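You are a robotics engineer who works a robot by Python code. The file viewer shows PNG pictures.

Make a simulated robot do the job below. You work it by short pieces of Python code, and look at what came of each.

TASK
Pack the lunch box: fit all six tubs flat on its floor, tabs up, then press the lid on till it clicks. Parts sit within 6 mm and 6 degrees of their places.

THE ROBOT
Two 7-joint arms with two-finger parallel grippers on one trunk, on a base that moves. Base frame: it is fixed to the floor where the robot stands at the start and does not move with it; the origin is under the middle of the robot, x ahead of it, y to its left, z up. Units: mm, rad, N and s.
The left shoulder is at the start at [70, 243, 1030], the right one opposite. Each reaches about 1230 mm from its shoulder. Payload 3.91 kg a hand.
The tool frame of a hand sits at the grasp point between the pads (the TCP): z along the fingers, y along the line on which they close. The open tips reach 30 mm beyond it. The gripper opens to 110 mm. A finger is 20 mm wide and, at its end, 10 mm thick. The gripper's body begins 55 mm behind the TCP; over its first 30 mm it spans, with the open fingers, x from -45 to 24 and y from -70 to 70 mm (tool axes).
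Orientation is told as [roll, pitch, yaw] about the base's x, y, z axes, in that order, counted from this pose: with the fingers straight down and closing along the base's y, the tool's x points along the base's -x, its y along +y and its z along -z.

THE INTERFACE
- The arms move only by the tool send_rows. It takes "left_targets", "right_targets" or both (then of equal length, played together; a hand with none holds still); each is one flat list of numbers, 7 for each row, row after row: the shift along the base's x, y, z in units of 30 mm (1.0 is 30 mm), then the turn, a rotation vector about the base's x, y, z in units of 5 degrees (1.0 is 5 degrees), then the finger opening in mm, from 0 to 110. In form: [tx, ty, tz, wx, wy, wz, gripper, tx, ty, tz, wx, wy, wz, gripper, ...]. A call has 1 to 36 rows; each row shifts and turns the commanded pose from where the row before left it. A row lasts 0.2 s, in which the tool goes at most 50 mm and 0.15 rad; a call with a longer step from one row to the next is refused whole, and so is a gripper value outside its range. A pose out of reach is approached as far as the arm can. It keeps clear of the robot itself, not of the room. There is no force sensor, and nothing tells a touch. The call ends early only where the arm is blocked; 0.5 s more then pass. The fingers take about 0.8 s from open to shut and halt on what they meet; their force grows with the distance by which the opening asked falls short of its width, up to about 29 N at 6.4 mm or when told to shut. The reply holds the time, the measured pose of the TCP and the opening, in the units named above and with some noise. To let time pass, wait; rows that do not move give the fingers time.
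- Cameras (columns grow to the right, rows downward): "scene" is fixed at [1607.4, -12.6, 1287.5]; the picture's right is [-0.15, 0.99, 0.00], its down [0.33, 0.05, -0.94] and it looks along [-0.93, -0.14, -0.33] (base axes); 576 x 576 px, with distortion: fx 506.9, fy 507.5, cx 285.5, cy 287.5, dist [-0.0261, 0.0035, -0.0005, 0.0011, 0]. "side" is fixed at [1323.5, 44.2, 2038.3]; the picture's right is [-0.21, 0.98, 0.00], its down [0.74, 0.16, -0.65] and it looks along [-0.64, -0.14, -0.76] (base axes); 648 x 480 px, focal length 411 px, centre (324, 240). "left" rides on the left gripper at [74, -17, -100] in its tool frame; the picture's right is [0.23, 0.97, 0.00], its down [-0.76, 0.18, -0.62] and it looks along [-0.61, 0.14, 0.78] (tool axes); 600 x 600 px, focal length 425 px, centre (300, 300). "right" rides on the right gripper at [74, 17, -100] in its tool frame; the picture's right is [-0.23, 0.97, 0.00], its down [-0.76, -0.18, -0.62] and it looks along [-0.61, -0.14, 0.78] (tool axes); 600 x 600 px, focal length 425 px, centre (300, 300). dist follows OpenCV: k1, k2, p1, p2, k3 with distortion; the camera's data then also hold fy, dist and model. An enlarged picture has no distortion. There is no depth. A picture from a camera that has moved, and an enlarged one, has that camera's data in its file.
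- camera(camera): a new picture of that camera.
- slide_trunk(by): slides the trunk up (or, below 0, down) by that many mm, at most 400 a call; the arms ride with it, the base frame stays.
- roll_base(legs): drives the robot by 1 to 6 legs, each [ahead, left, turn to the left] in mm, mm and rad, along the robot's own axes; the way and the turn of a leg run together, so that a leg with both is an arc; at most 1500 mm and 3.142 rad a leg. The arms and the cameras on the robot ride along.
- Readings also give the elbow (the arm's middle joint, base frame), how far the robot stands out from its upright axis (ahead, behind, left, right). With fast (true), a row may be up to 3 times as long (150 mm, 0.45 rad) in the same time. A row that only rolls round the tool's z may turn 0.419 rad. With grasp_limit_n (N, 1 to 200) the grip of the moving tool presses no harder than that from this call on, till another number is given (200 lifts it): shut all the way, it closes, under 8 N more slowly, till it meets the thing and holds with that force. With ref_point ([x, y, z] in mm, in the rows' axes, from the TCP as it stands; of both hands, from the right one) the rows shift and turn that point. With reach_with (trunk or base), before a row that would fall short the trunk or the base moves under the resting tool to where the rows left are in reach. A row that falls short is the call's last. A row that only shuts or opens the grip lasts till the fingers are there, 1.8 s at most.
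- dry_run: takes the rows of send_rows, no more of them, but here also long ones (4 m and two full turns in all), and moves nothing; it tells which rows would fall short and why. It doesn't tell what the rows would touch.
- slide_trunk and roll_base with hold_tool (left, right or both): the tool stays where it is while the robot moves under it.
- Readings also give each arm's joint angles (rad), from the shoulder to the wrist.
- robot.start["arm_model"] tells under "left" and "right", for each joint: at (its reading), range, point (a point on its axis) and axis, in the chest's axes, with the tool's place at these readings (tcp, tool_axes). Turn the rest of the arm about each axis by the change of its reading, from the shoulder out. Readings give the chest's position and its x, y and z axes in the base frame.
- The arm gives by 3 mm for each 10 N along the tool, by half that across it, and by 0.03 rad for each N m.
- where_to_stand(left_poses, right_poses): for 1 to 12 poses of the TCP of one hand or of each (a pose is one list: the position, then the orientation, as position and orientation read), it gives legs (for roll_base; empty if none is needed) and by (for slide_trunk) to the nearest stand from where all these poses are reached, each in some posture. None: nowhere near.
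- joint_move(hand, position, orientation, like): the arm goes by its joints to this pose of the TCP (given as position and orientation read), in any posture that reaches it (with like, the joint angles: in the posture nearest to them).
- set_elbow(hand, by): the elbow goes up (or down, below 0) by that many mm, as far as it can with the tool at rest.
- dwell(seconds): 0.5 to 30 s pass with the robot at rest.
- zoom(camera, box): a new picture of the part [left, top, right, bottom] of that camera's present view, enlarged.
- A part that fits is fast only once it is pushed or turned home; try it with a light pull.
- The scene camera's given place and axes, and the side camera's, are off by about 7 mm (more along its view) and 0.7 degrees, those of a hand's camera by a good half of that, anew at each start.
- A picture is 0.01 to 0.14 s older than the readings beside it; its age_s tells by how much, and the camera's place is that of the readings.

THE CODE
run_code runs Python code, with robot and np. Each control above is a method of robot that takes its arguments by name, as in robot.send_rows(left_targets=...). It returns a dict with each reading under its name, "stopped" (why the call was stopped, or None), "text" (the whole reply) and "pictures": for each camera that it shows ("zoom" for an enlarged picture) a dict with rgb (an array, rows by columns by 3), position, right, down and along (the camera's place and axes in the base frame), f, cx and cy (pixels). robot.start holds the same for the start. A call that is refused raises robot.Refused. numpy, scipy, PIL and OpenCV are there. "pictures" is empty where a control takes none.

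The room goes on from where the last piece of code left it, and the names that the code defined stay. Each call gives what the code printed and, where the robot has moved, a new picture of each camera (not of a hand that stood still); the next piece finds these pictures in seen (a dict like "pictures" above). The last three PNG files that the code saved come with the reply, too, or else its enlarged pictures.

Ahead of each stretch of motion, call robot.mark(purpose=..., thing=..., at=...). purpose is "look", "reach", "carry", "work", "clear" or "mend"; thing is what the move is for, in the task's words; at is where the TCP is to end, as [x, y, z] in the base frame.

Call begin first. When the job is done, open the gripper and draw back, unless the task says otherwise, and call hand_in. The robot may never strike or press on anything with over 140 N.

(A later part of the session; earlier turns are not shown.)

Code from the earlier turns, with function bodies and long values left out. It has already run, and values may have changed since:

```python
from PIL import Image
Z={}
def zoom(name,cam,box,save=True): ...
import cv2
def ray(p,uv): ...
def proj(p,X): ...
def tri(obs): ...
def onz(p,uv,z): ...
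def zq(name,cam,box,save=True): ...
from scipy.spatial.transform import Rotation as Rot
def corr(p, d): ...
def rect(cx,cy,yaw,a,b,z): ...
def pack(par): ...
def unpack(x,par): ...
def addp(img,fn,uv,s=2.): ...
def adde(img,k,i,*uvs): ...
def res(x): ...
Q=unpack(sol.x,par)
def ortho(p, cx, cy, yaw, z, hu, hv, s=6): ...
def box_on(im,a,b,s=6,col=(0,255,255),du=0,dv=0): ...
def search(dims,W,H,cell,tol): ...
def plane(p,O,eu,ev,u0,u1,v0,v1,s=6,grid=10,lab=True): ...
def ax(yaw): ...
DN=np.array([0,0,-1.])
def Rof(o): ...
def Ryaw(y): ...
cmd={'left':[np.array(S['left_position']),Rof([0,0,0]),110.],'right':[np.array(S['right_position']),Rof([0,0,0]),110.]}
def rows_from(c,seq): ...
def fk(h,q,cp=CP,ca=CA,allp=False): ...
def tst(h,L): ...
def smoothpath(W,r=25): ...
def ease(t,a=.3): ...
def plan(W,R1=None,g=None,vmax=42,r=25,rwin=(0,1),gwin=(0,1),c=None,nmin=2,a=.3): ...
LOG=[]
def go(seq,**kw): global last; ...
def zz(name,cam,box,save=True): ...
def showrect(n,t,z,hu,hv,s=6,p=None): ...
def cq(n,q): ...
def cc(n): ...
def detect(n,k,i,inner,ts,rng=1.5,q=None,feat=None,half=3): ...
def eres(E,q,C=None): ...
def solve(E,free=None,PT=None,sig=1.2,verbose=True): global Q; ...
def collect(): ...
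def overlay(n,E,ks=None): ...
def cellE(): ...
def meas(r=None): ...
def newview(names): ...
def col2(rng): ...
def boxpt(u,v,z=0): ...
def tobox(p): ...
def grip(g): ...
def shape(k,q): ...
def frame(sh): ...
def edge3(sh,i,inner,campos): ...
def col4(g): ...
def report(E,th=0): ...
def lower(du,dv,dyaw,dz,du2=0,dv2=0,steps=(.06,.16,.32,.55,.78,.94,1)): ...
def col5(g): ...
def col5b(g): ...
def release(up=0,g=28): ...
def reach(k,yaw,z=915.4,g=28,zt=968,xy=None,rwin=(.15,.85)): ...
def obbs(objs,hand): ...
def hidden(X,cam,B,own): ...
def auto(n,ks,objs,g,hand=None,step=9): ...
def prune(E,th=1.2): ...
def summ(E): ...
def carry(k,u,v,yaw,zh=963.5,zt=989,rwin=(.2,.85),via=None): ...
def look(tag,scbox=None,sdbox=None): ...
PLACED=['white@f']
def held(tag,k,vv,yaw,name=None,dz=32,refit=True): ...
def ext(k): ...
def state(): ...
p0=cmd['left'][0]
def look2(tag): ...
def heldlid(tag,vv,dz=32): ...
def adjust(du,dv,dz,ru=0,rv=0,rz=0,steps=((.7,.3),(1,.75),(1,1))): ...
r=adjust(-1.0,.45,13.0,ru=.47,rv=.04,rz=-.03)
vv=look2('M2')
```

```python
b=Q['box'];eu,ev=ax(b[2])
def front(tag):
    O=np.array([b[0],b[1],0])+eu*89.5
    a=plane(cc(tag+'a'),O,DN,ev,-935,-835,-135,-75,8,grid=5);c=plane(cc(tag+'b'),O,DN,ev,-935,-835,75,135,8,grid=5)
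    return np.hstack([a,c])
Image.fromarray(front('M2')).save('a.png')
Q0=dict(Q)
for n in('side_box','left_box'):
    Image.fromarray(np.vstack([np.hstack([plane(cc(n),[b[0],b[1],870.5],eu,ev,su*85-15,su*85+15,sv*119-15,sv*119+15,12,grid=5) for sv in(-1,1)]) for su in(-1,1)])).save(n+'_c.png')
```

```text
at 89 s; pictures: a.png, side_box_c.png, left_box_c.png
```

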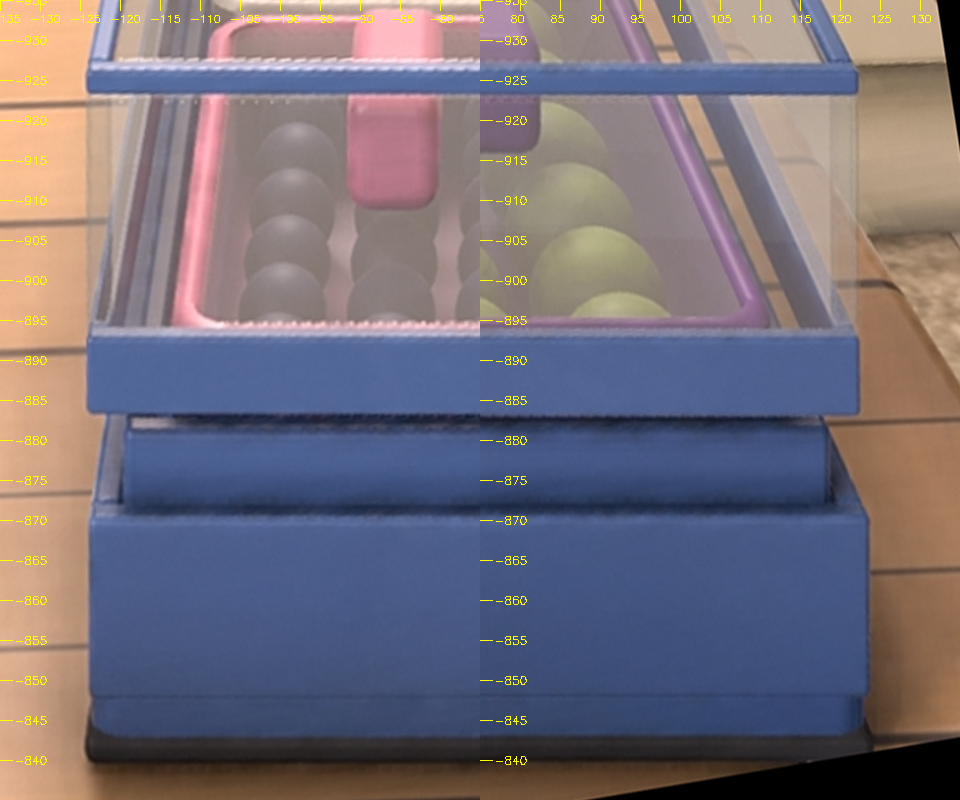

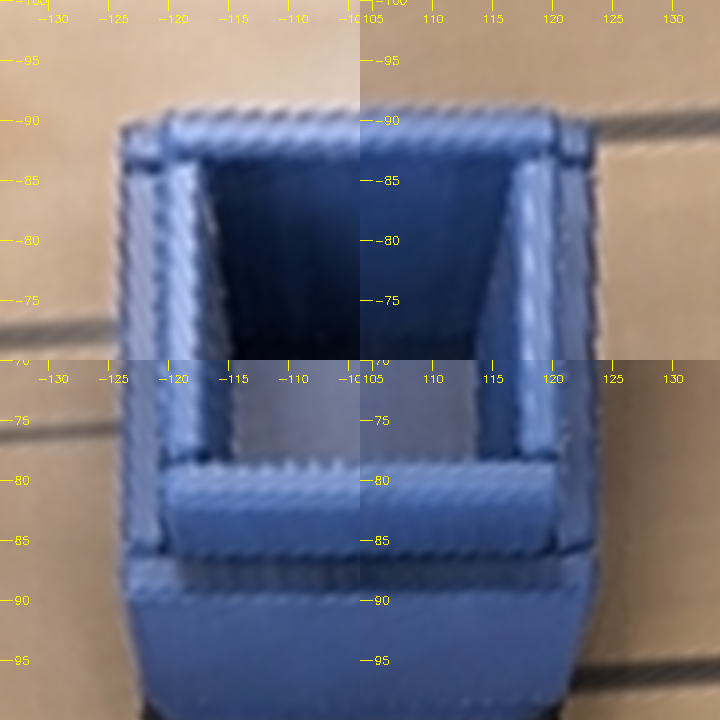

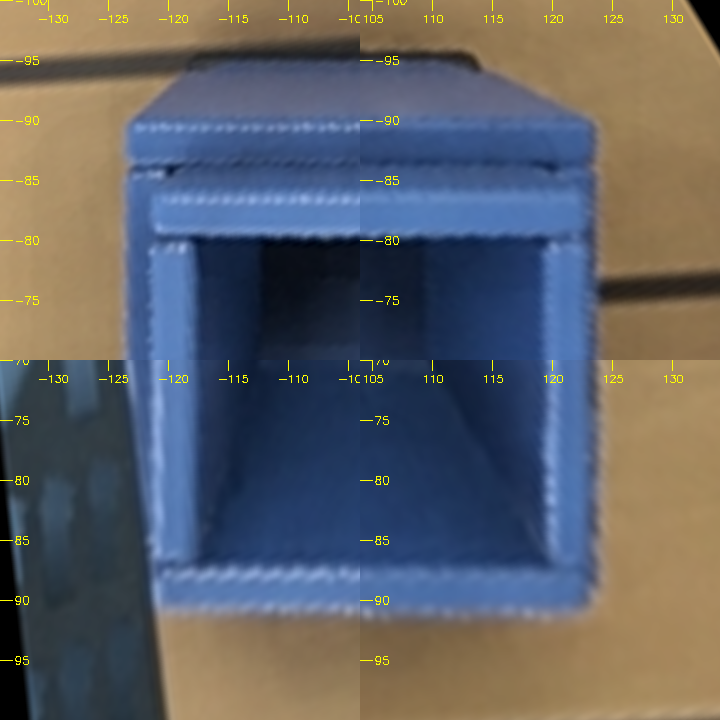

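```python
r=adjust(.9,0,1.0,ru=-.1,rv=.15,rz=.4,steps=((.7,.5),(1,1)))
vv=look2('M3');EL3=heldlid('M3',vv,31)
Image.fromarray(front('M3')).save('b.png')
```

```text
rows 2 stopped None t 89.4 pos [763.7 139.3 954.8] err [-2.59  0.46  1.8 ] roterr deg [ 0.24 -0.16  0.01] gap 15.3 q [1.817, 0.709, -1.669, 1.808, -1.388, 1.593, -0.593] elbow [493.3, 569.0, 1134.1] chest [8.4, -2.0, 1030.2]
view 27 mount seen [  72.28  -17.47 -101.32]
lid@M3 [764.64 139.9   -6.77 924.21   0.23  -0.2 ]
v27 [-0.    0.03  0.03 -0.35 -0.08  0.34]
edge rms px 0.24790998916445797
M3f lid@M3 0o n11 -0.1; M3f lid@M3 2o n12 -0.0; M3sc lid@M3 0o n22 0.2; M3sc lid@M3 1o n18 -0.1; M3sc lid@M3 2i n26 -0.2; M3sc lid@M3 3o n18 0.1; M3sd lid@M3 0o n13 -0.0; M3sd lid@M3 1o n18 0.3; M3sd lid@M3 2i n26 -0.0; M3sd lid@M3 3o n18 -0.1; M3a lid@M3 0o n12 -0.0; M3a lid@M3 2i n12 0.1; M3a lid@M3 3o n18 -0.1; M3b lid@M3 0o n10 -0.1; M3b lid@M3 1o n18 -0.2; M3b lid@M3 2i n13 0.3; M3f white@f 1o n5 -0.4; M3f white@f 2i n5 0.3; M3f green@f 0o n7 -0.0; M3f green@f 2i n3 0.1; M3f green@f 3i n3 0.2; M3f yellow@f 0i n12 0.0; M3f yellow@f 1o n3 0.4; M3f yellow@f 2o n11 0.2; M3f yellow@f 3i n1 -0.1; M3f purple@f 1o n4 -0.7; M3f purple@f 2i n4 0.4; M3f pink@f 0o n1 0.4; M3f pink@f 1o n4 -0.3; M3f red@f 2o n6 0.2; M3f red@f 3i n3 0.5
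dropped 6
top uv [-0.26 -0.32] bottom uv [-0.11 -0.15] tcp uv [-1.12 -1.03] z top 924.2097548050098 yaw rel box 0.07851612349316373
corner z [np.float64(923.4), np.float64(924.4), np.float64(925.0), np.float64(924.0)]
at 89 s; pictures: scene, side, M3sd.png, a.png, b.png
```

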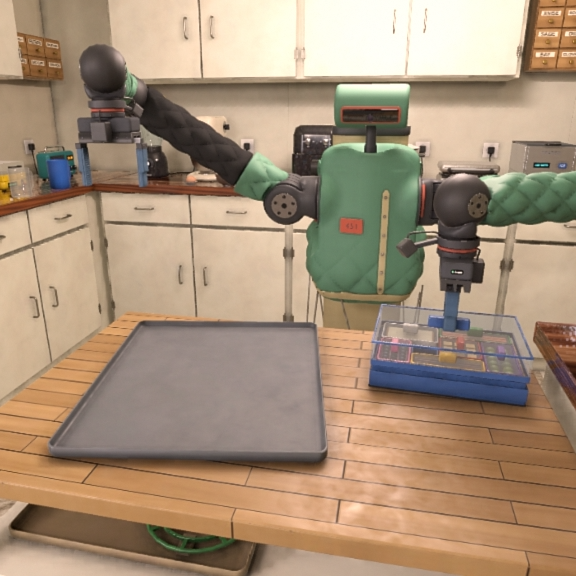

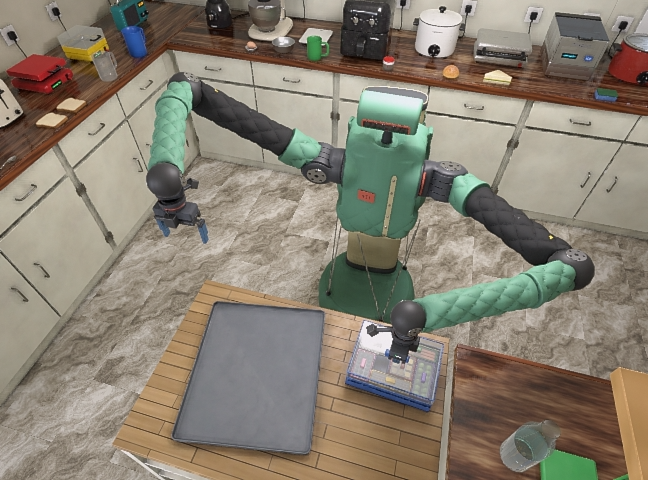

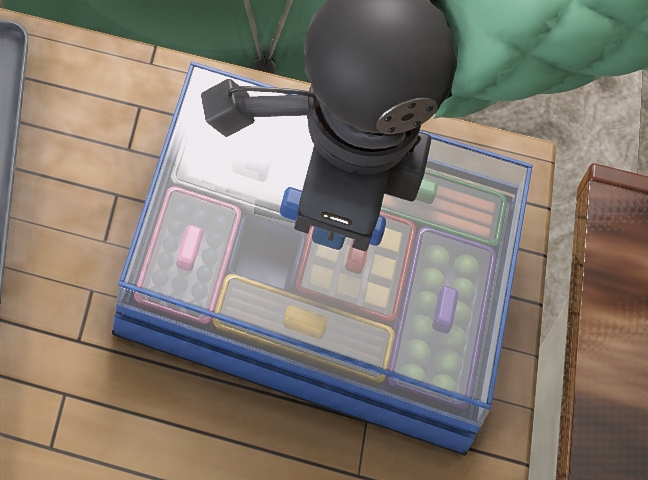

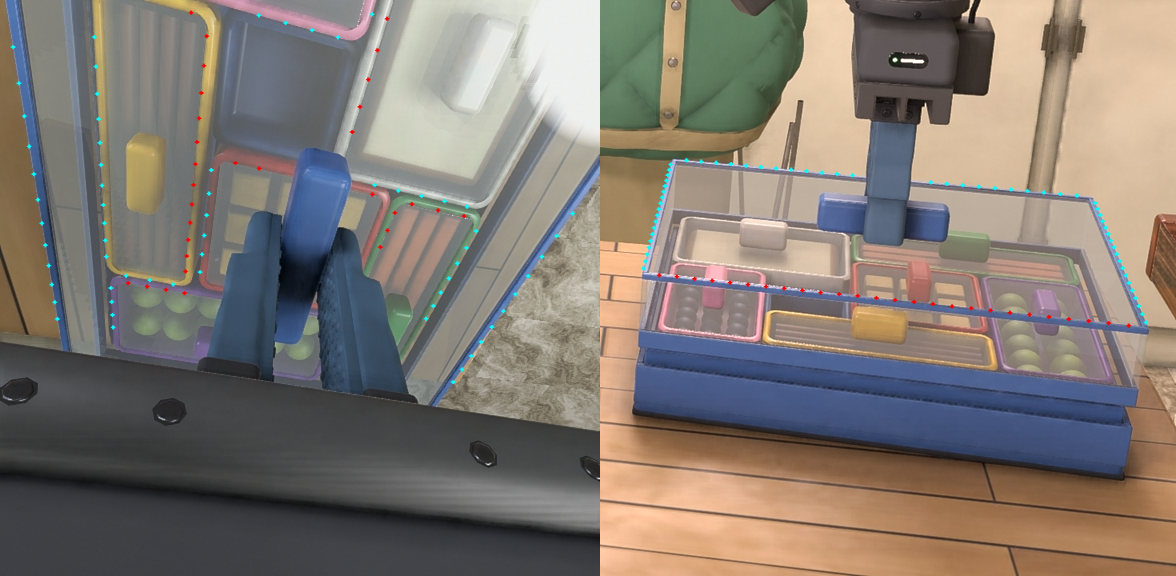

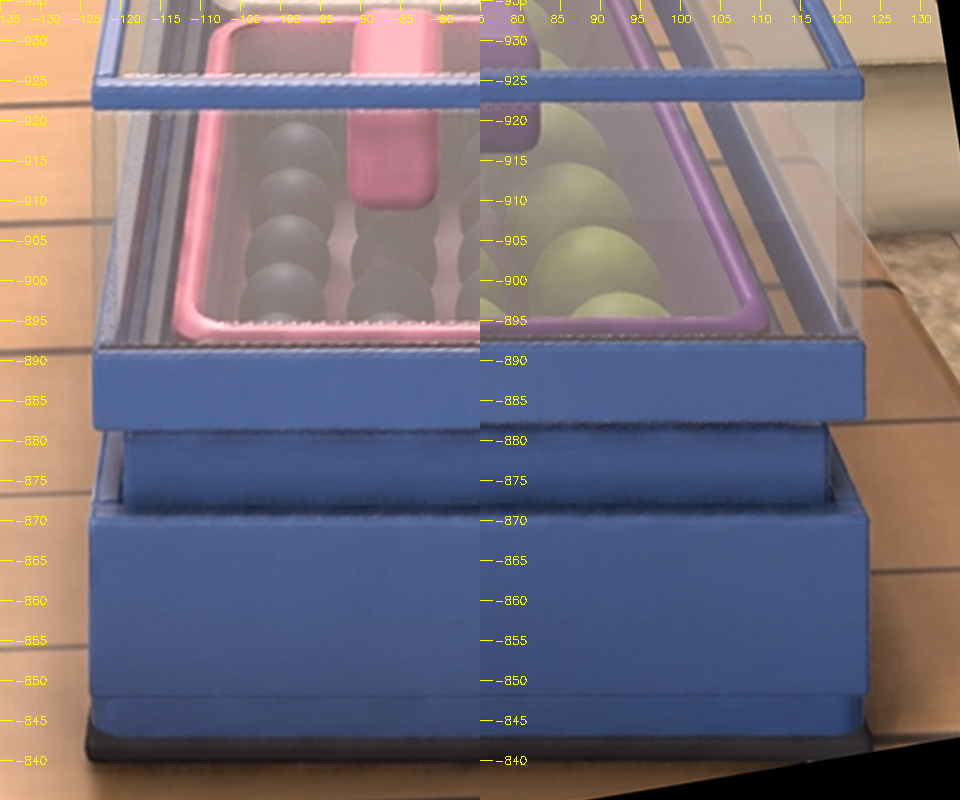

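```python
r=adjust(0.1,0,10.5,steps=((1,.2),(1,.5),(1,.8),(1,1)))
vv=look2('M4');EL4=heldlid('M4',vv,31)
Image.fromarray(front('M4')).save('b.png')
```

```text
rows 4 stopped None t 90.4 pos [765.8 140.7 945.4] err [-0.59  1.87  2.9 ] roterr deg [ 0.21  0.07 -0.16] gap 15.3 q [1.805, 0.709, -1.672, 1.806, -1.393, 1.587, -0.595] elbow [493.4, 564.7, 1132.4] chest [8.2, -2.0, 1030.2]
view 28 mount seen [  72.22  -15.66 -101.01]
lid@M4 [765.55 140.1   -6.74 914.91   0.24   0.36]
v28 [ 0.03  0.11 -0.05 -1.38 -1.07 -0.87]
edge rms px 0.27144815873474337
M4f lid@M4 0o n11 -0.3; M4f lid@M4 2o n12 -0.3; M4sc lid@M4 0o n22 0.3; M4sc lid@M4 1o n18 -0.0; M4sc lid@M4 2i n26 -0.2; M4sc lid@M4 3o n18 0.1; M4sd lid@M4 0o n13 -0.2; M4sd lid@M4 1o n18 0.1; M4sd lid@M4 2i n26 -0.1; M4sd lid@M4 3o n18 -0.0; M4a lid@M4 0o n12 0.0; M4a lid@M4 2i n9 0.1; M4a lid@M4 3o n18 -0.0; M4b lid@M4 0o n10 -0.1; M4b lid@M4 1o n18 -0.1; M4b lid@M4 2i n13 0.3; M4f white@f 0o n5 0.2; M4f white@f 1o n5 -0.3; M4f white@f 2i n4 0.5; M4f green@f 0o n8 0.1; M4f green@f 2i n3 0.2; M4f green@f 3i n3 0.4; M4f yellow@f 0i n12 0.2; M4f yellow@f 1o n3 0.2; M4f yellow@f 2o n11 0.5; M4f yellow@f 3i n1 -0.1; M4f purple@f 1o n3 -0.4; M4f purple@f 2i n4 0.2; M4f pink@f 0o n1 0.7; M4f pink@f 1o n4 -0.3; M4f red@f 2o n6 0.2; M4f red@f 3i n3 0.6
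dropped 5
top uv [ 0.61 -0.01] bottom uv [0.34 0.17] tcp uv [0.79 0.61] z top 914.9141292730174 yaw rel box 0.10091038245822936
corner z [np.float64(915.0), np.float64(916.0), np.float64(914.9), np.float64(913.8)]
at 90 s; pictures: scene, left, side, M4sd.png, a.png, b.png
```

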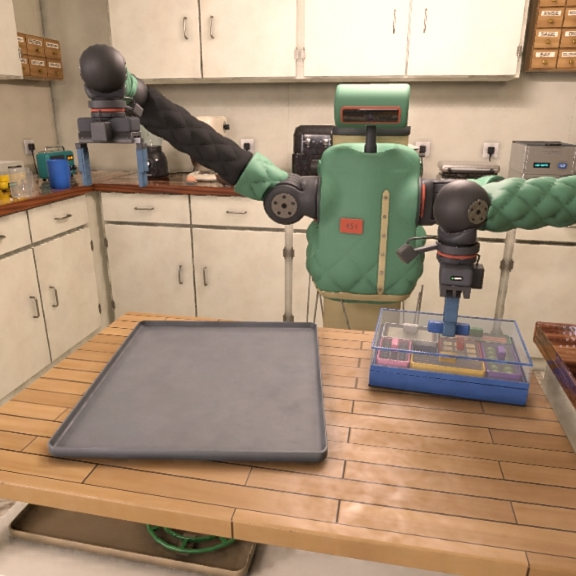

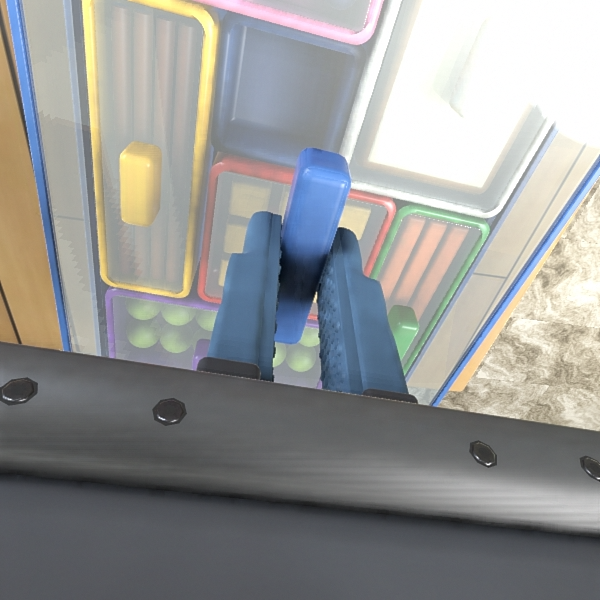

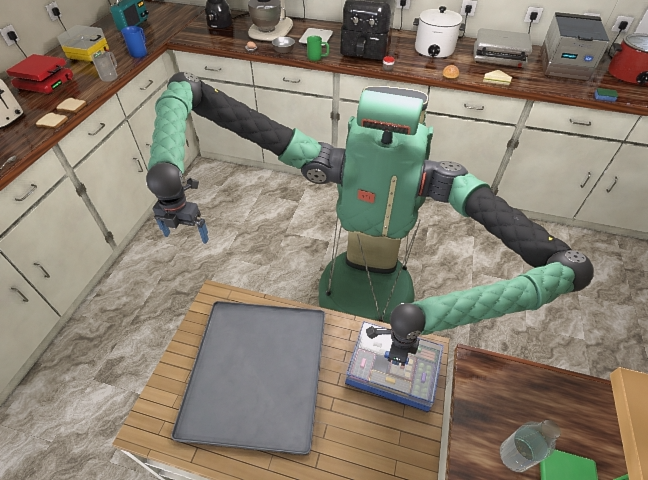

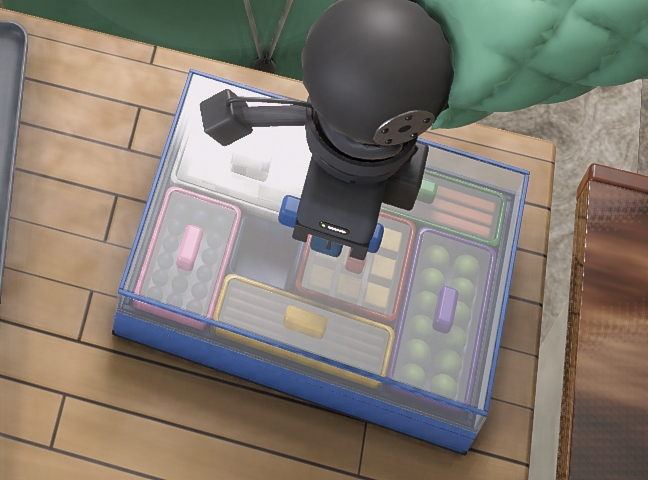

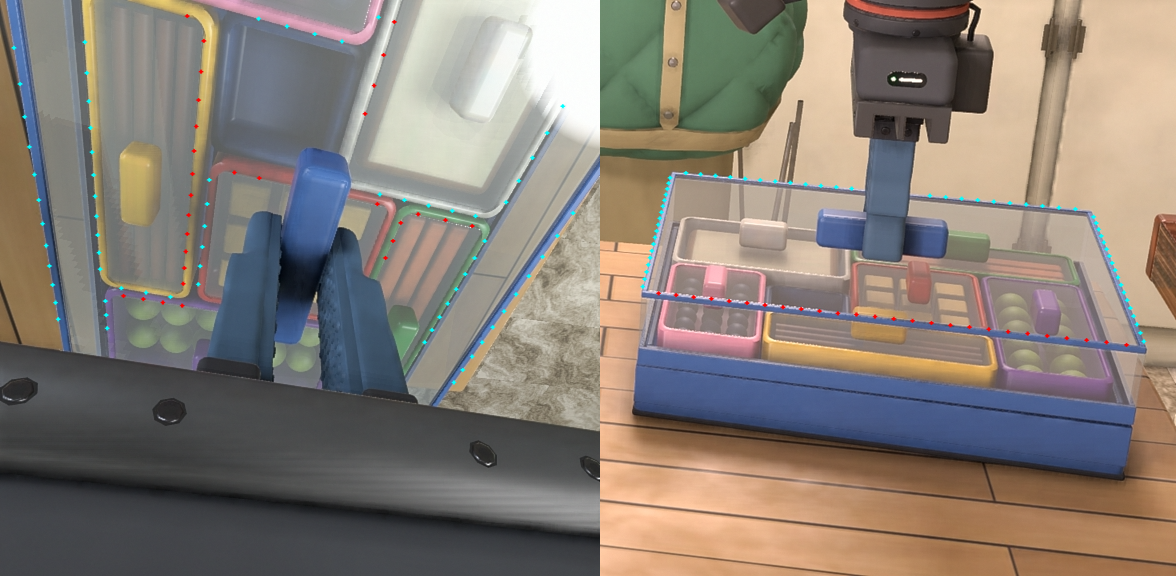

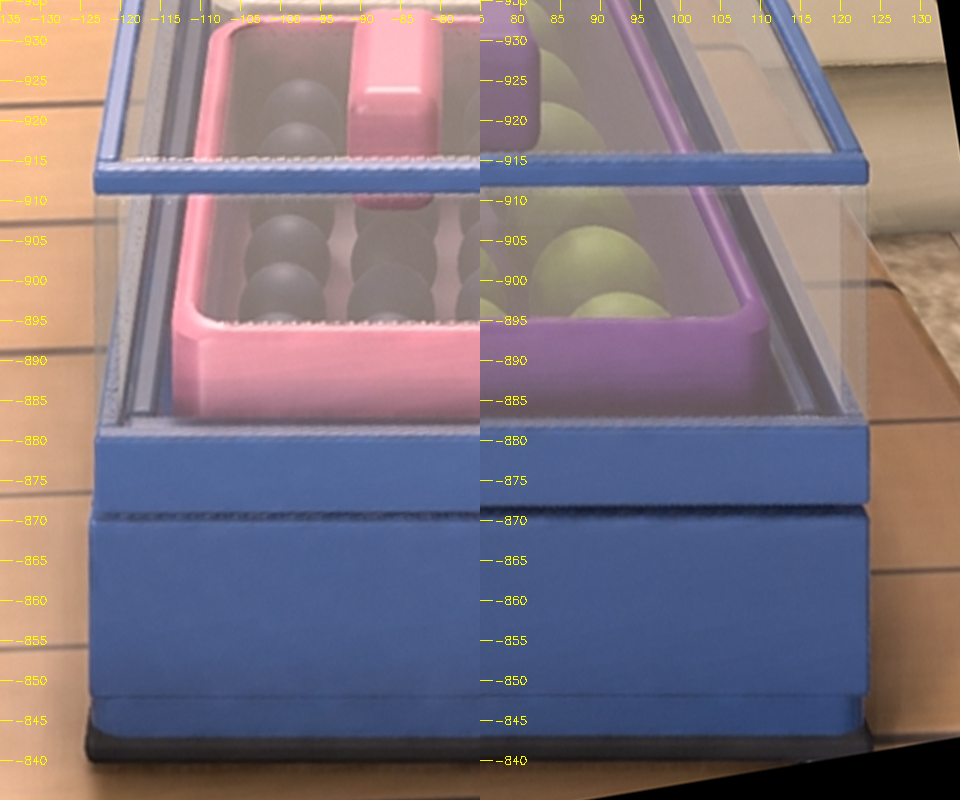

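```python
robot.mark(purpose='work',thing='lid',at=[float(x) for x in boxpt(0,0,943.5)])
pn,R,g=cmd['left'];pn=pn.copy()
r=go([(pn+[0,0,-d],R,0) for d in(2.5,5.5,8.5,11.5,14,14)],grasp_limit_n=5)
print(r['text'])
vv=look2('M5');EL5=heldlid('M5',vv,30)
Image.fromarray(front('M5')).save('b.png')
```

```text
rows 6 stopped None t 91.7 pos [764.  139.4 943.6] err [-2.39  0.57 15.1 ] roterr deg [-0.05 -0.19 -0.22] gap 15.7 q [1.796, 0.709, -1.669, 1.803, -1.398, 1.581, -0.602] elbow [491.3, 563.4, 1125.3] chest [3.9, -1.5, 1032.3]
time_s: 91.7
left_position: [764.0, 139.4, 943.6]
left_orientation: [0.0, -0.006, 1.454]
left_finger_gap: 15.7
left_joint angles: [1.796, 0.709, -1.669, 1.803, -1.398, 1.581, -0.602]
left_elbow: [491.3, 563.4, 1125.3]
right_position: [633.0, -517.1, 1169.0]
right_orientation: [0.002, -0.002, 0.0]
right_finger_gap: 110.1
right_joint angles: [-0.175, 2.154, 0.391, 1.808, 2.166, -1.588, 0.412]
right_elbow: [158.1, -686.0, 1332.9]
left joints allow a turn about the tool's z of: [2.269, -3.665]
trunk travel left (down, up): [-475.0, 465.0]
robot x, y, heading: [-1.7, -0.2, -0.0]
stands out: [823.0, 270.0, 648.0, 786.0]
chest position: [3.9, -1.5, 1032.3]
chest axes: [[1.0, 0.0002, -0.0048], [-0.0001, 1.0, 0.0021], [0.0048, -0.0021, 1.0]]
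view 29 mount seen [  72.33  -17.72 -100.04]
lid@M5 [765.25 139.94  -6.74 913.59  -0.01   0.03]
v29 [-0.02  0.07 -0.03 -0.96  1.07 -0.79]
edge rms px 0.24005195796475393
M5f lid@M5 0o n11 -0.1; M5f lid@M5 2o n12 -0.2; M5sc lid@M5 0o n22 0.2; M5sc lid@M5 1o n18 -0.0; M5sc lid@M5 2i n26 -0.3; M5sc lid@M5 3o n18 0.1; M5sd lid@M5 0o n13 -0.1; M5sd lid@M5 1o n18 0.2; M5sd lid@M5 2i n26 -0.0; M5sd lid@M5 3o n18 0.0; M5a lid@M5 0o n12 -0.1; M5a lid@M5 2i n9 0.1; M5a lid@M5 3o n18 -0.0; M5b lid@M5 0o n10 -0.1; M5b lid@M5 1o n18 -0.1; M5b lid@M5 2i n13 0.3; M5f white@f 0o n4 -0.2; M5f white@f 1o n5 -0.3; M5f white@f 2i n4 0.3; M5f green@f 0o n7 0.0; M5f green@f 2i n2 0.1; M5f green@f 3i n3 0.3; M5f yellow@f 0i n12 0.1; M5f yellow@f 1o n3 0.1; M5f yellow@f 2o n11 0.3; M5f yellow@f 3i n1 0.0; M5f purple@f 1o n2 -0.6; M5f purple@f 2i n4 0.1; M5f pink@f 0o n1 0.6; M5f pink@f 1o n5 -0.2; M5f red@f 2o n6 0.2; M5f red@f 3i n3 0.5
dropped 5
top uv [ 0.34 -0.2 ] bottom uv [ 0.32 -0.21] tcp uv [-0.84 -0.89] z top 913.5936167784713 yaw rel box 0.10512241086541518
corner z [np.float64(913.7), np.float64(913.6), np.float64(913.5), np.float64(913.6)]
at 92 s; pictures: scene, side, M5sd.png, a.png, b.png
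```

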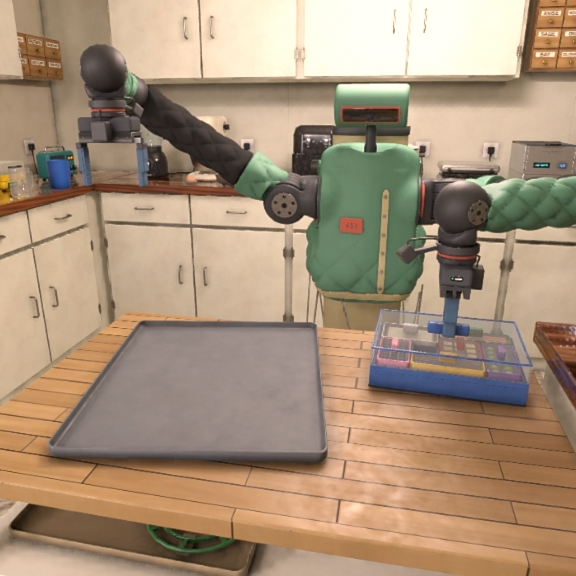

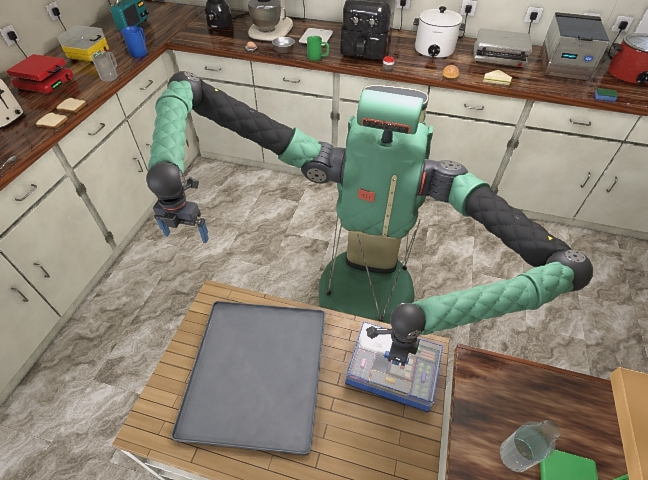

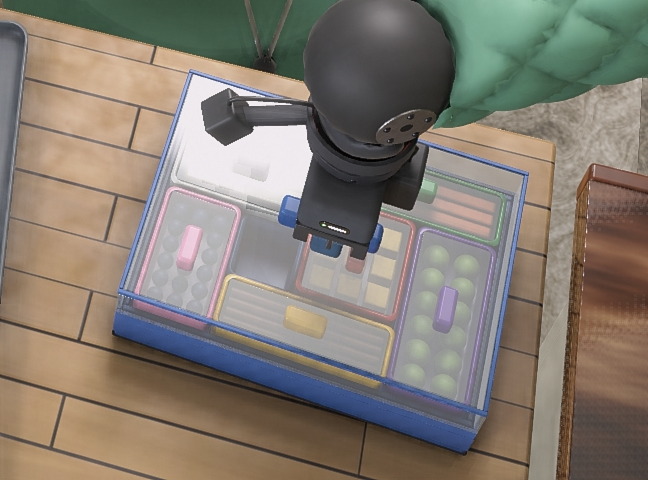

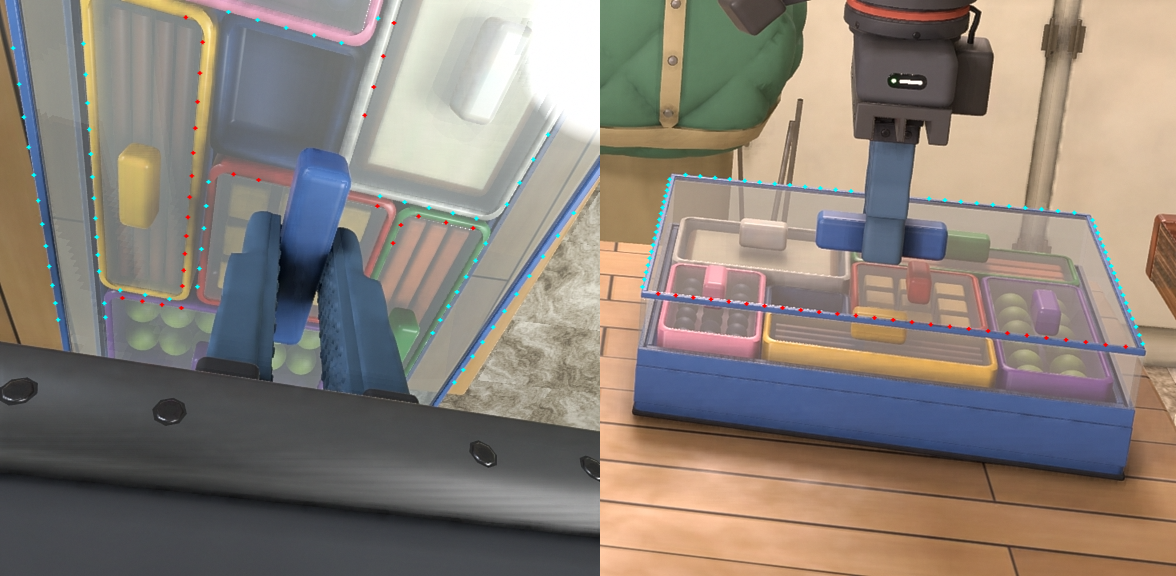

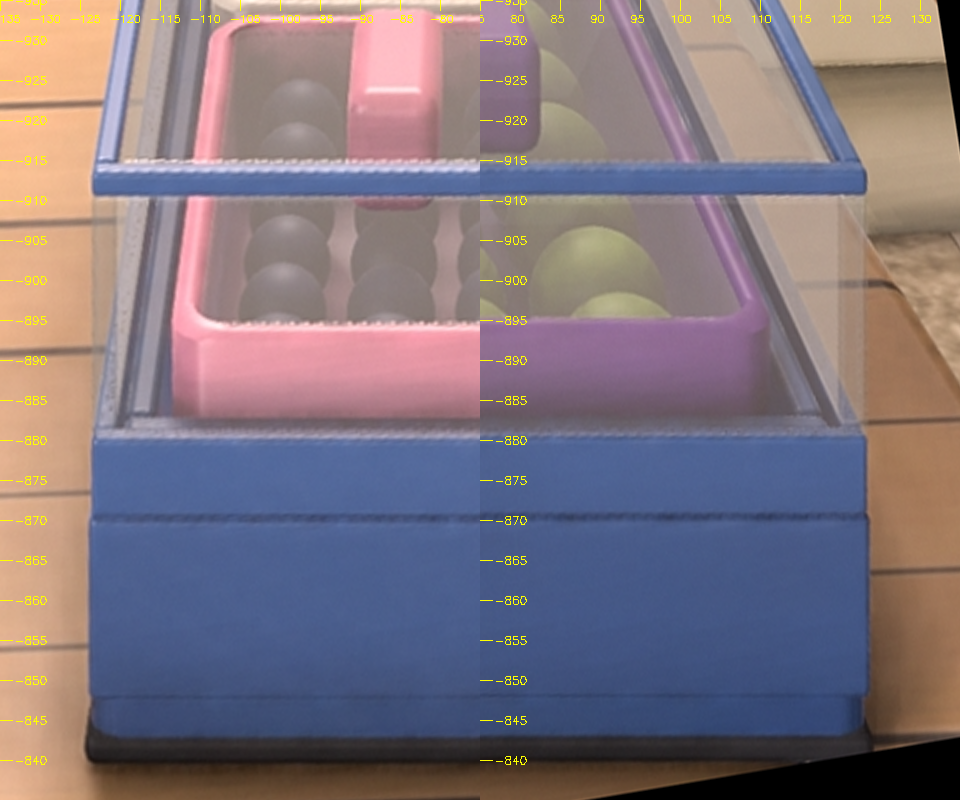

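```python
robot.mark(purpose='work',thing='lid',at=[float(x) for x in boxpt(0,0,948)])
r=go([(pn+[0,0,d],R,0) for d in(-9,-3.5,.5,2.8)])
vv=look2('M6');EL6=heldlid('M6',vv,meas()[0][2]-914.5)
Image.fromarray(front('M6')).save('b.png')
```

```text
rows 4 stopped None t 93.1 pos [765.3 139.9 945.7] err [-1.09  1.07  0.4 ] roterr deg [ 0.16  0.08 -0.22] gap 15.9 q [1.801, 0.71, -1.665, 1.808, -1.395, 1.59, -0.595] elbow [493.5, 565.1, 1128.0] chest [8.5, -1.4, 1031.9]
view 30 mount seen [ 72.34 -18.06 -99.85]
lid@M6 [764.92 140.05  -6.73 913.6   -0.     0.06]
v30 [ 0.02  0.07  0.01  1.05  0.25 -0.18]
edge rms px 0.2818143534790119
M6f lid@M6 0o n11 0.2; M6f lid@M6 2o n12 -0.4; M6sc lid@M6 0o n22 0.2; M6sc lid@M6 1o n18 0.0; M6sc lid@M6 2i n26 -0.2; M6sc lid@M6 3o n18 0.2; M6sd lid@M6 0o n13 -0.3; M6sd lid@M6 1o n18 0.2; M6sd lid@M6 2i n26 -0.3; M6sd lid@M6 3o n18 0.0; M6a lid@M6 0o n12 -0.1; M6a lid@M6 2i n11 0.2; M6a lid@M6 3o n18 0.1; M6b lid@M6 0o n10 -0.3; M6b lid@M6 1o n18 0.1; M6b lid@M6 2i n13 0.3; M6f white@f 0o n5 -0.3; M6f white@f 1o n5 -0.4; M6f white@f 2i n4 0.2; M6f green@f 0o n8 -0.1; M6f green@f 2i n2 -0.1; M6f green@f 3i n3 0.4; M6f yellow@f 0i n12 0.2; M6f yellow@f 1o n3 0.2; M6f yellow@f 2o n11 0.4; M6f yellow@f 3i n1 0.2; M6f purple@f 1o n3 -0.5; M6f purple@f 2i n4 0.1; M6f pink@f 0o n1 0.3; M6f pink@f 1o n4 -0.1; M6f red@f 2o n6 0.4; M6f red@f 3i n3 0.4
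dropped 3
top uv [ 0.   -0.14] bottom uv [-0.04 -0.14] tcp uv [ 0.39 -0.24] z top 913.6045719279572 yaw rel box 0.11709942406068752
corner z [np.float64(913.7), np.float64(913.7), np.float64(913.5), np.float64(913.5)]
at 93 s; pictures: scene, side, M6sd.png, a.png, b.png
```

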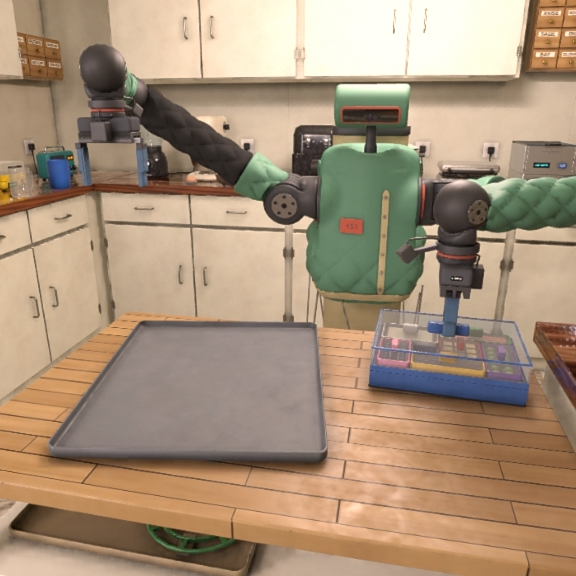

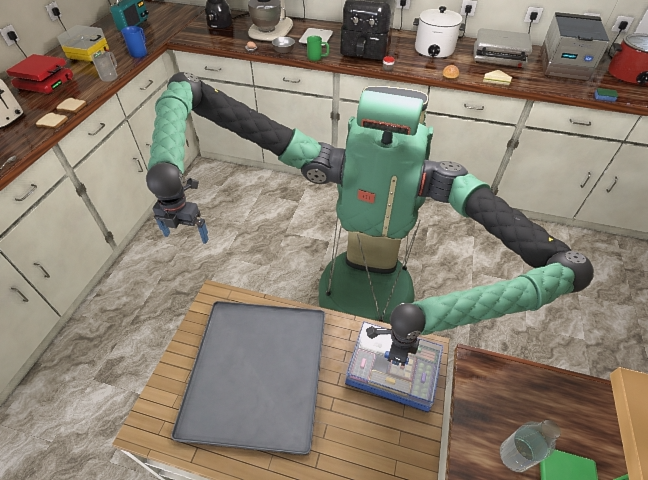

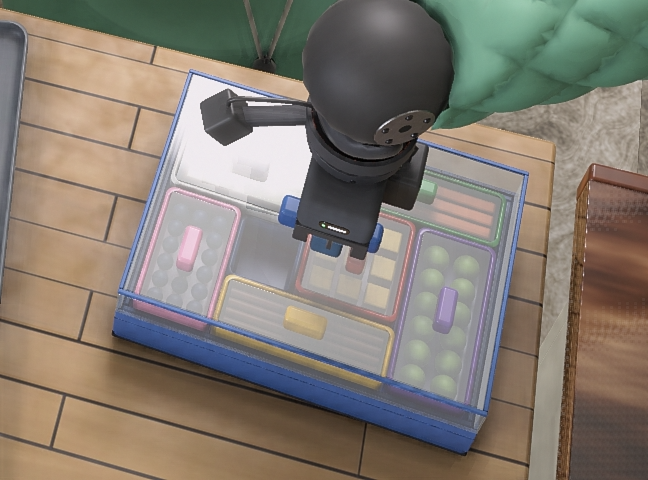

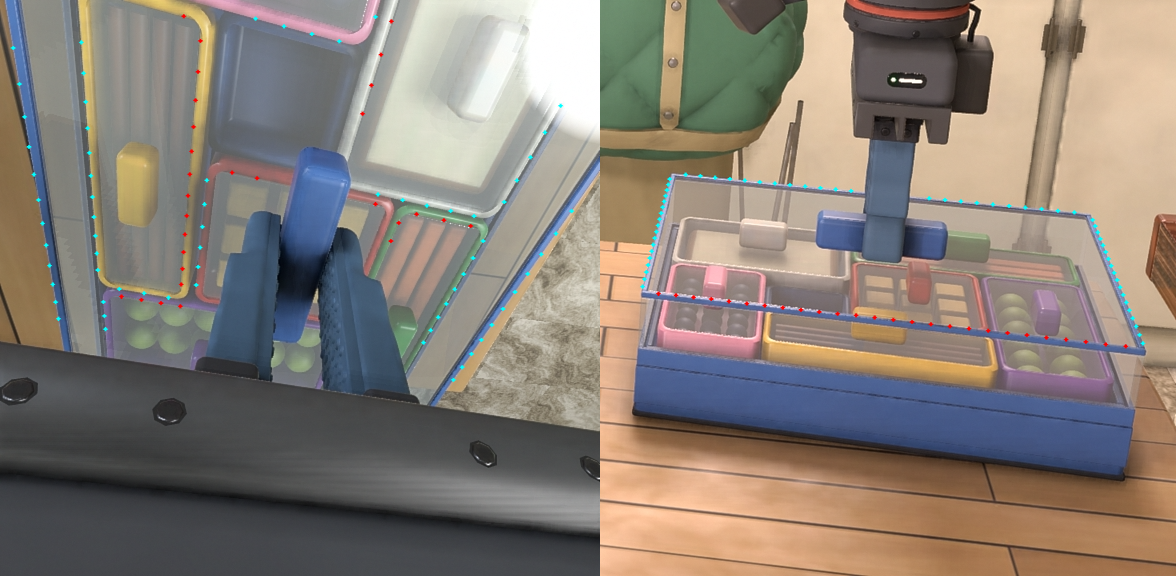

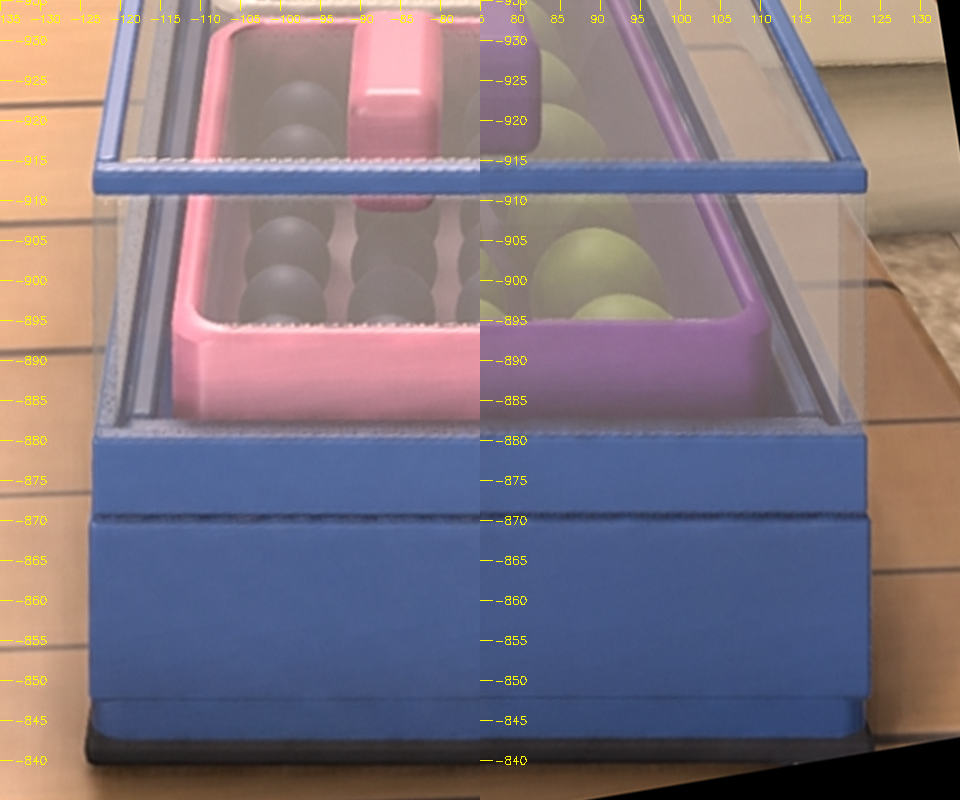

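```python
r=go([(pn+[0,0,d],R,0) for d in(5.5,8)])
vv=look2('M7');EL7=heldlid('M7',vv,meas()[0][2]-915)
Image.fromarray(front('M7')).save('b.png')
```

```text
rows 2 stopped None t 94.0 pos [764.5 140.6 951. ] err [-1.89  1.77  0.5 ] roterr deg [ 0.16  0.08 -0.22] gap 15.9 q [1.806, 0.709, -1.662, 1.808, -1.391, 1.595, -0.595] elbow [492.8, 569.1, 1128.9] chest [8.7, -1.4, 1032.0]
view 31 mount seen [ 73.22 -18.27 -99.96]
lid@M7 [764.98 140.03  -6.74 913.6    0.     0.05]
v31 [-0.01  0.09 -0.02  0.56  0.28  0.21]
edge rms px 0.2944093844348197
M7f lid@M7 0o n13 0.2; M7f lid@M7 2o n13 -0.3; M7sc lid@M7 0o n22 0.1; M7sc lid@M7 1o n18 0.0; M7sc lid@M7 2i n26 -0.2; M7sc lid@M7 3o n18 0.2; M7sd lid@M7 0o n13 -0.4; M7sd lid@M7 1o n18 0.2; M7sd lid@M7 2i n26 -0.4; M7sd lid@M7 3o n18 0.0; M7a lid@M7 0o n12 -0.1; M7a lid@M7 2i n11 0.2; M7a lid@M7 3o n18 0.1; M7b lid@M7 0o n10 -0.3; M7b lid@M7 1o n18 0.1; M7b lid@M7 2i n13 0.2; M7f white@f 0o n5 -0.2; M7f white@f 1o n5 -0.4; M7f white@f 2i n4 0.1; M7f green@f 0o n8 -0.3; M7f green@f 2i n3 -0.2; M7f green@f 3i n3 0.4; M7f yellow@f 0i n12 0.2; M7f yellow@f 1o n3 0.2; M7f yellow@f 2o n11 0.4; M7f yellow@f 3i n1 -0.1; M7f purple@f 1o n4 -0.4; M7f purple@f 2i n4 0.1; M7f pink@f 0o n1 0.5; M7f pink@f 1o n4 -0.2; M7f red@f 2o n6 0.4; M7f red@f 3i n3 0.5
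dropped 3
top uv [ 0.06 -0.15] bottom uv [ 0.02 -0.15] tcp uv [-0.48  0.36] z top 913.5955855191269 yaw rel box 0.10853882048796937
corner z [np.float64(913.7), np.float64(913.7), np.float64(913.5), np.float64(913.5)]
at 94 s; pictures: scene, left, side, M7sd.png, a.png, b.png
```

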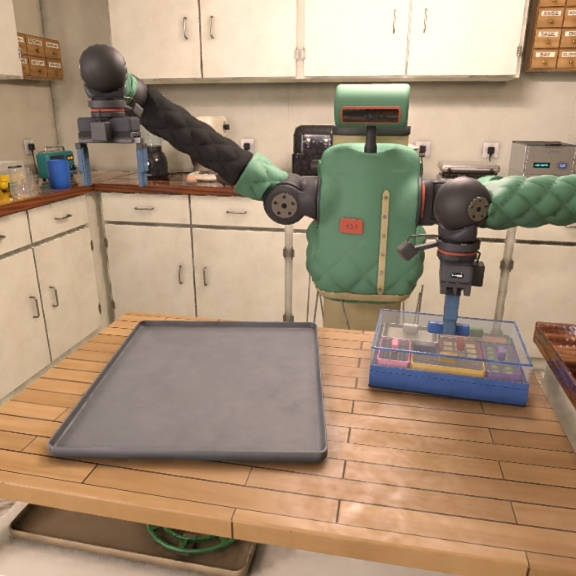

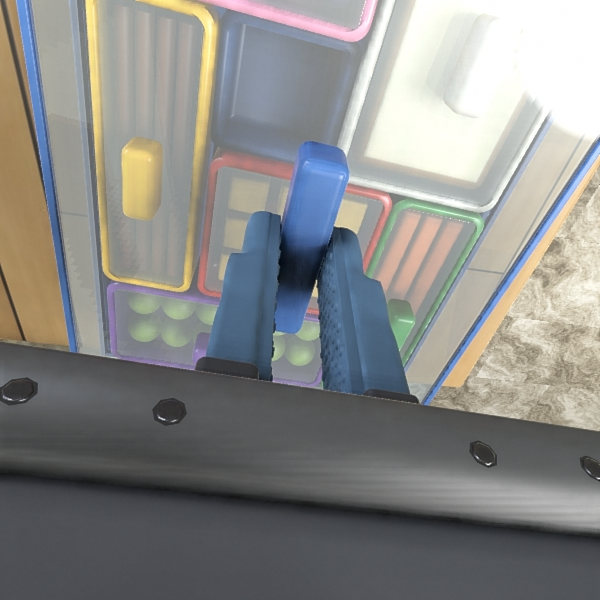

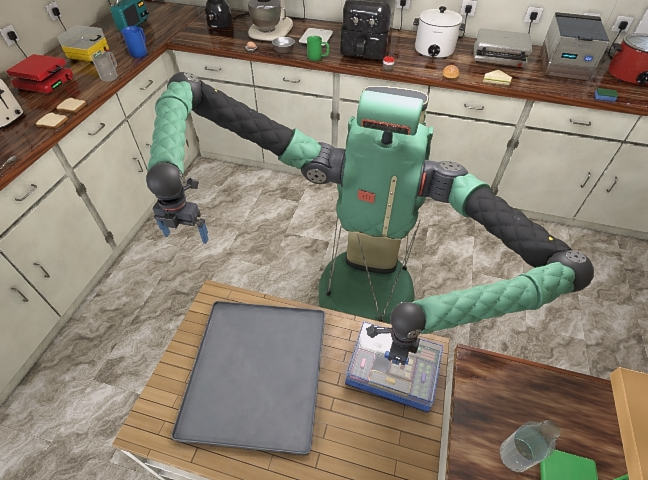

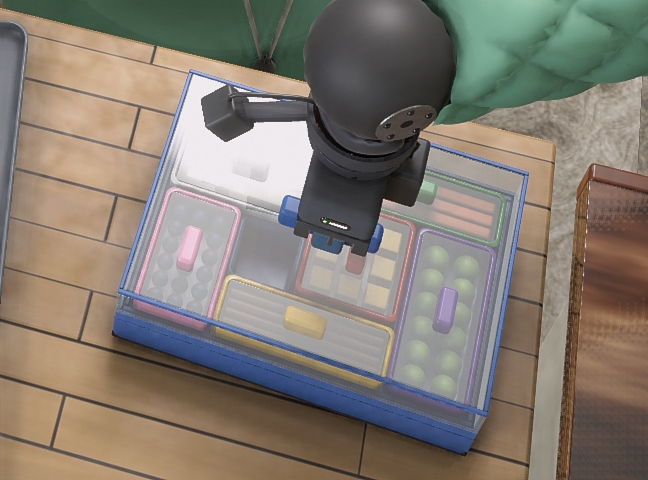

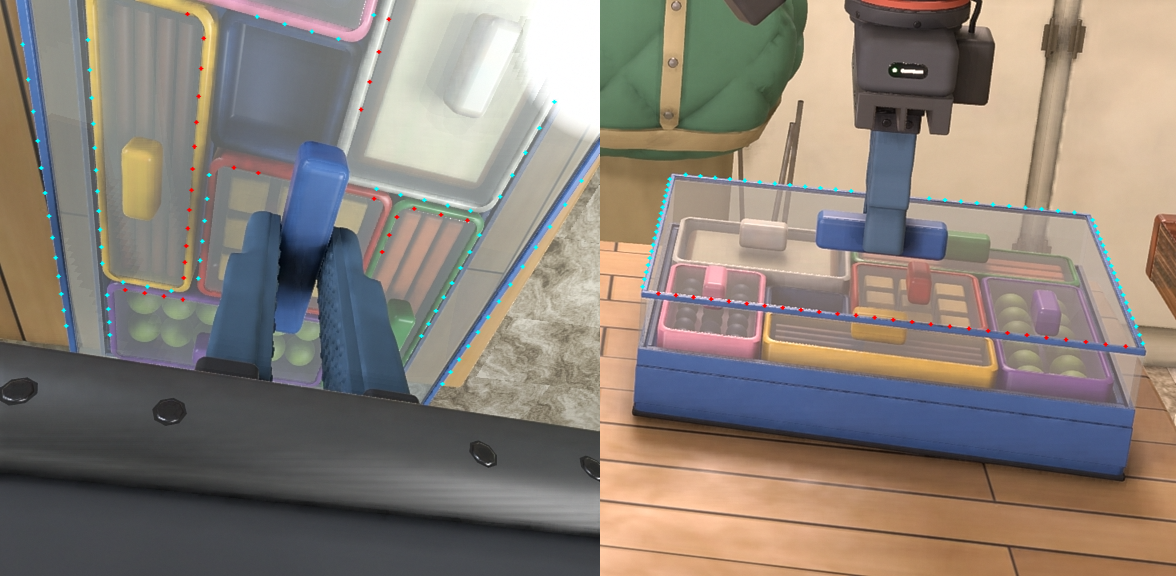

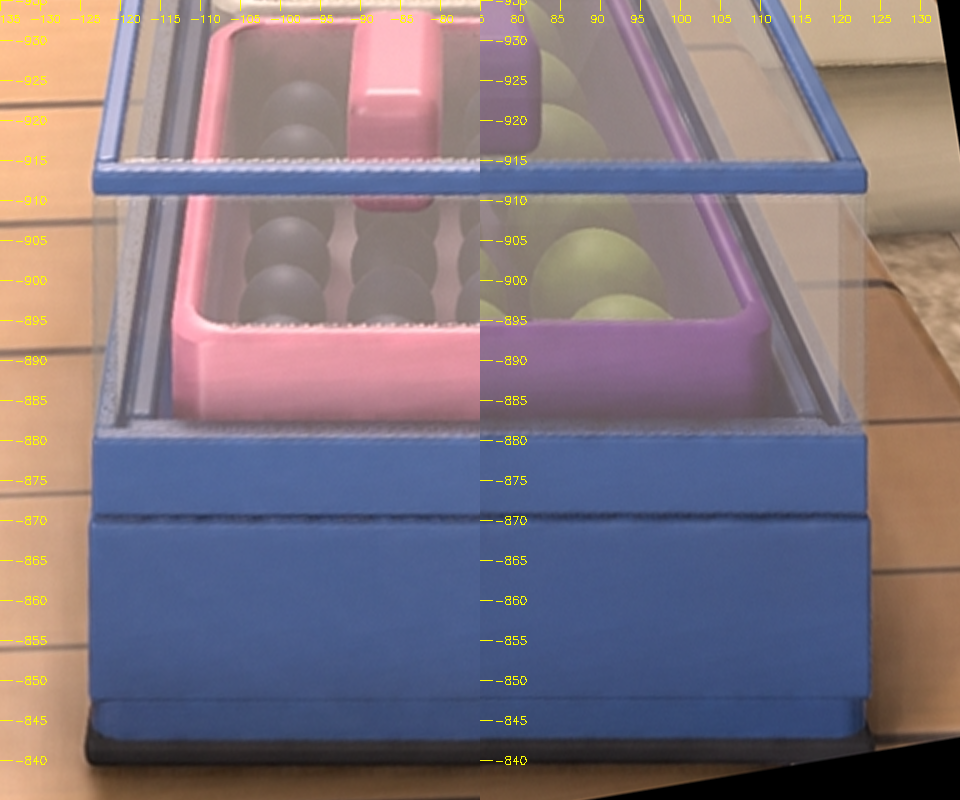

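```python
def shift(n1,n2,box):
    a=cv2.cvtColor(np.ascontiguousarray(Z[n1]['rgb']),cv2.COLOR_RGB2GRAY).astype(np.float32);c=cv2.cvtColor(np.ascontiguousarray(Z[n2]['rgb']),cv2.COLOR_RGB2GRAY).astype(np.float32)
    l,t,r_,bt=box;W=np.eye(2,3,dtype=np.float32)
    _,W=cv2.findTransformECC(a[t:bt,l:r_],c[t:bt,l:r_],W,cv2.MOTION_TRANSLATION,(3,100,1e-6),None,3);return W[:,2]
for t1,t2 in(('M3','M4'),('M4','M5'),('M5','M6'),('M6','M7')):
    print(t1,t2,'box left foot',shift(t1+'a',t2+'a',(40,470,110,525)),'box right foot',shift(t1+'b',t2+'b',(440,520,500,575)),'side foot',shift(t1+'sd',t2+'sd',(445,435,480,460)),shift(t1+'sd',t2+'sd',(105,322,135,342)))
    if t1!='M3':print('   lid corners',shift(t1+'a',t2+'a',(55,265,100,295)),shift(t1+'b',t2+'b',(495,315,540,345)),'side',shift(t1+'sd',t2+'sd',(510,165,535,185)))
Image.fromarray(np.vstack([np.hstack([cv2.resize(Z[t+'a']['rgb'][370:530,35:135],None,fx=3,fy=3,interpolation=cv2.INTER_CUBIC) for t in('M4','M5','M6','M7')]),np.hstack([cv2.resize(Z[t+'b']['rgb'][416:576,420:520],None,fx=3,fy=3,interpolation=cv2.INTER_CUBIC) for t in('M4','M5','M6','M7')])])).save('a.png')
for r in LOG[-8:]:print(r['time_s'],r['chest position'],r['chest axes'][0],r['left_position'],r['left_finger_gap'])
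```

```text
M3 M4 box left foot [-0.09  0.03] box right foot [-0.01 -0.  ] side foot [0.14 0.12] [-0.07 -0.01]
M4 M5 box left foot [-0.05  0.05] box right foot [-0.17  0.08] side foot [-0.1  -0.03] [0.02 0.07]
   lid corners [-0.67  0.48] [-1.75  4.09] side [-0.9   1.03]
M5 M6 box left foot [-0.03  0.76] box right foot [0.56 0.51] side foot [0.13 0.39] [-0.08  0.73]
   lid corners [ 0.39 -0.41] [ 0.24 -0.52] side [ 0.11 -0.13]
M6 M7 box left foot [-0.06  0.09] box right foot [0.04 0.22] side foot [0.02 0.08] [-0.01  0.23]
   lid corners [-0.11  0.11] [-0.04  0.12] side [-0.02  0.01]
83.4 [10.0, -5.9, 1027.8] [1.0, 0.0001, -0.0094] [971.7, -247.9, 917.4] 15.3
88.0 [8.4, -1.9, 1030.2] [1.0, 0.0002, -0.0083] [766.4, 140.2, 969.2] 15.3
88.9 [8.5, -1.8, 1030.2] [1.0, 0.0, -0.0084] [763.2, 140.1, 955.6] 15.3
89.4 [8.4, -2.0, 1030.2] [1.0, 0.0, -0.0084] [763.7, 139.3, 954.8] 15.3
90.4 [8.2, -2.0, 1030.2] [1.0, 0.0001, -0.0081] [765.8, 140.7, 945.4] 15.3
91.7 [3.9, -1.5, 1032.3] [1.0, 0.0002, -0.0048] [764.0, 139.4, 943.6] 15.7
93.1 [8.5, -1.4, 1031.9] [1.0, -0.0001, -0.0085] [765.3, 139.9, 945.7] 15.9
94.0 [8.7, -1.4, 1032.0] [1.0, 0.0, -0.0088] [764.5, 140.6, 951.0] 15.9
at 94 s; pictures: a.png
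```

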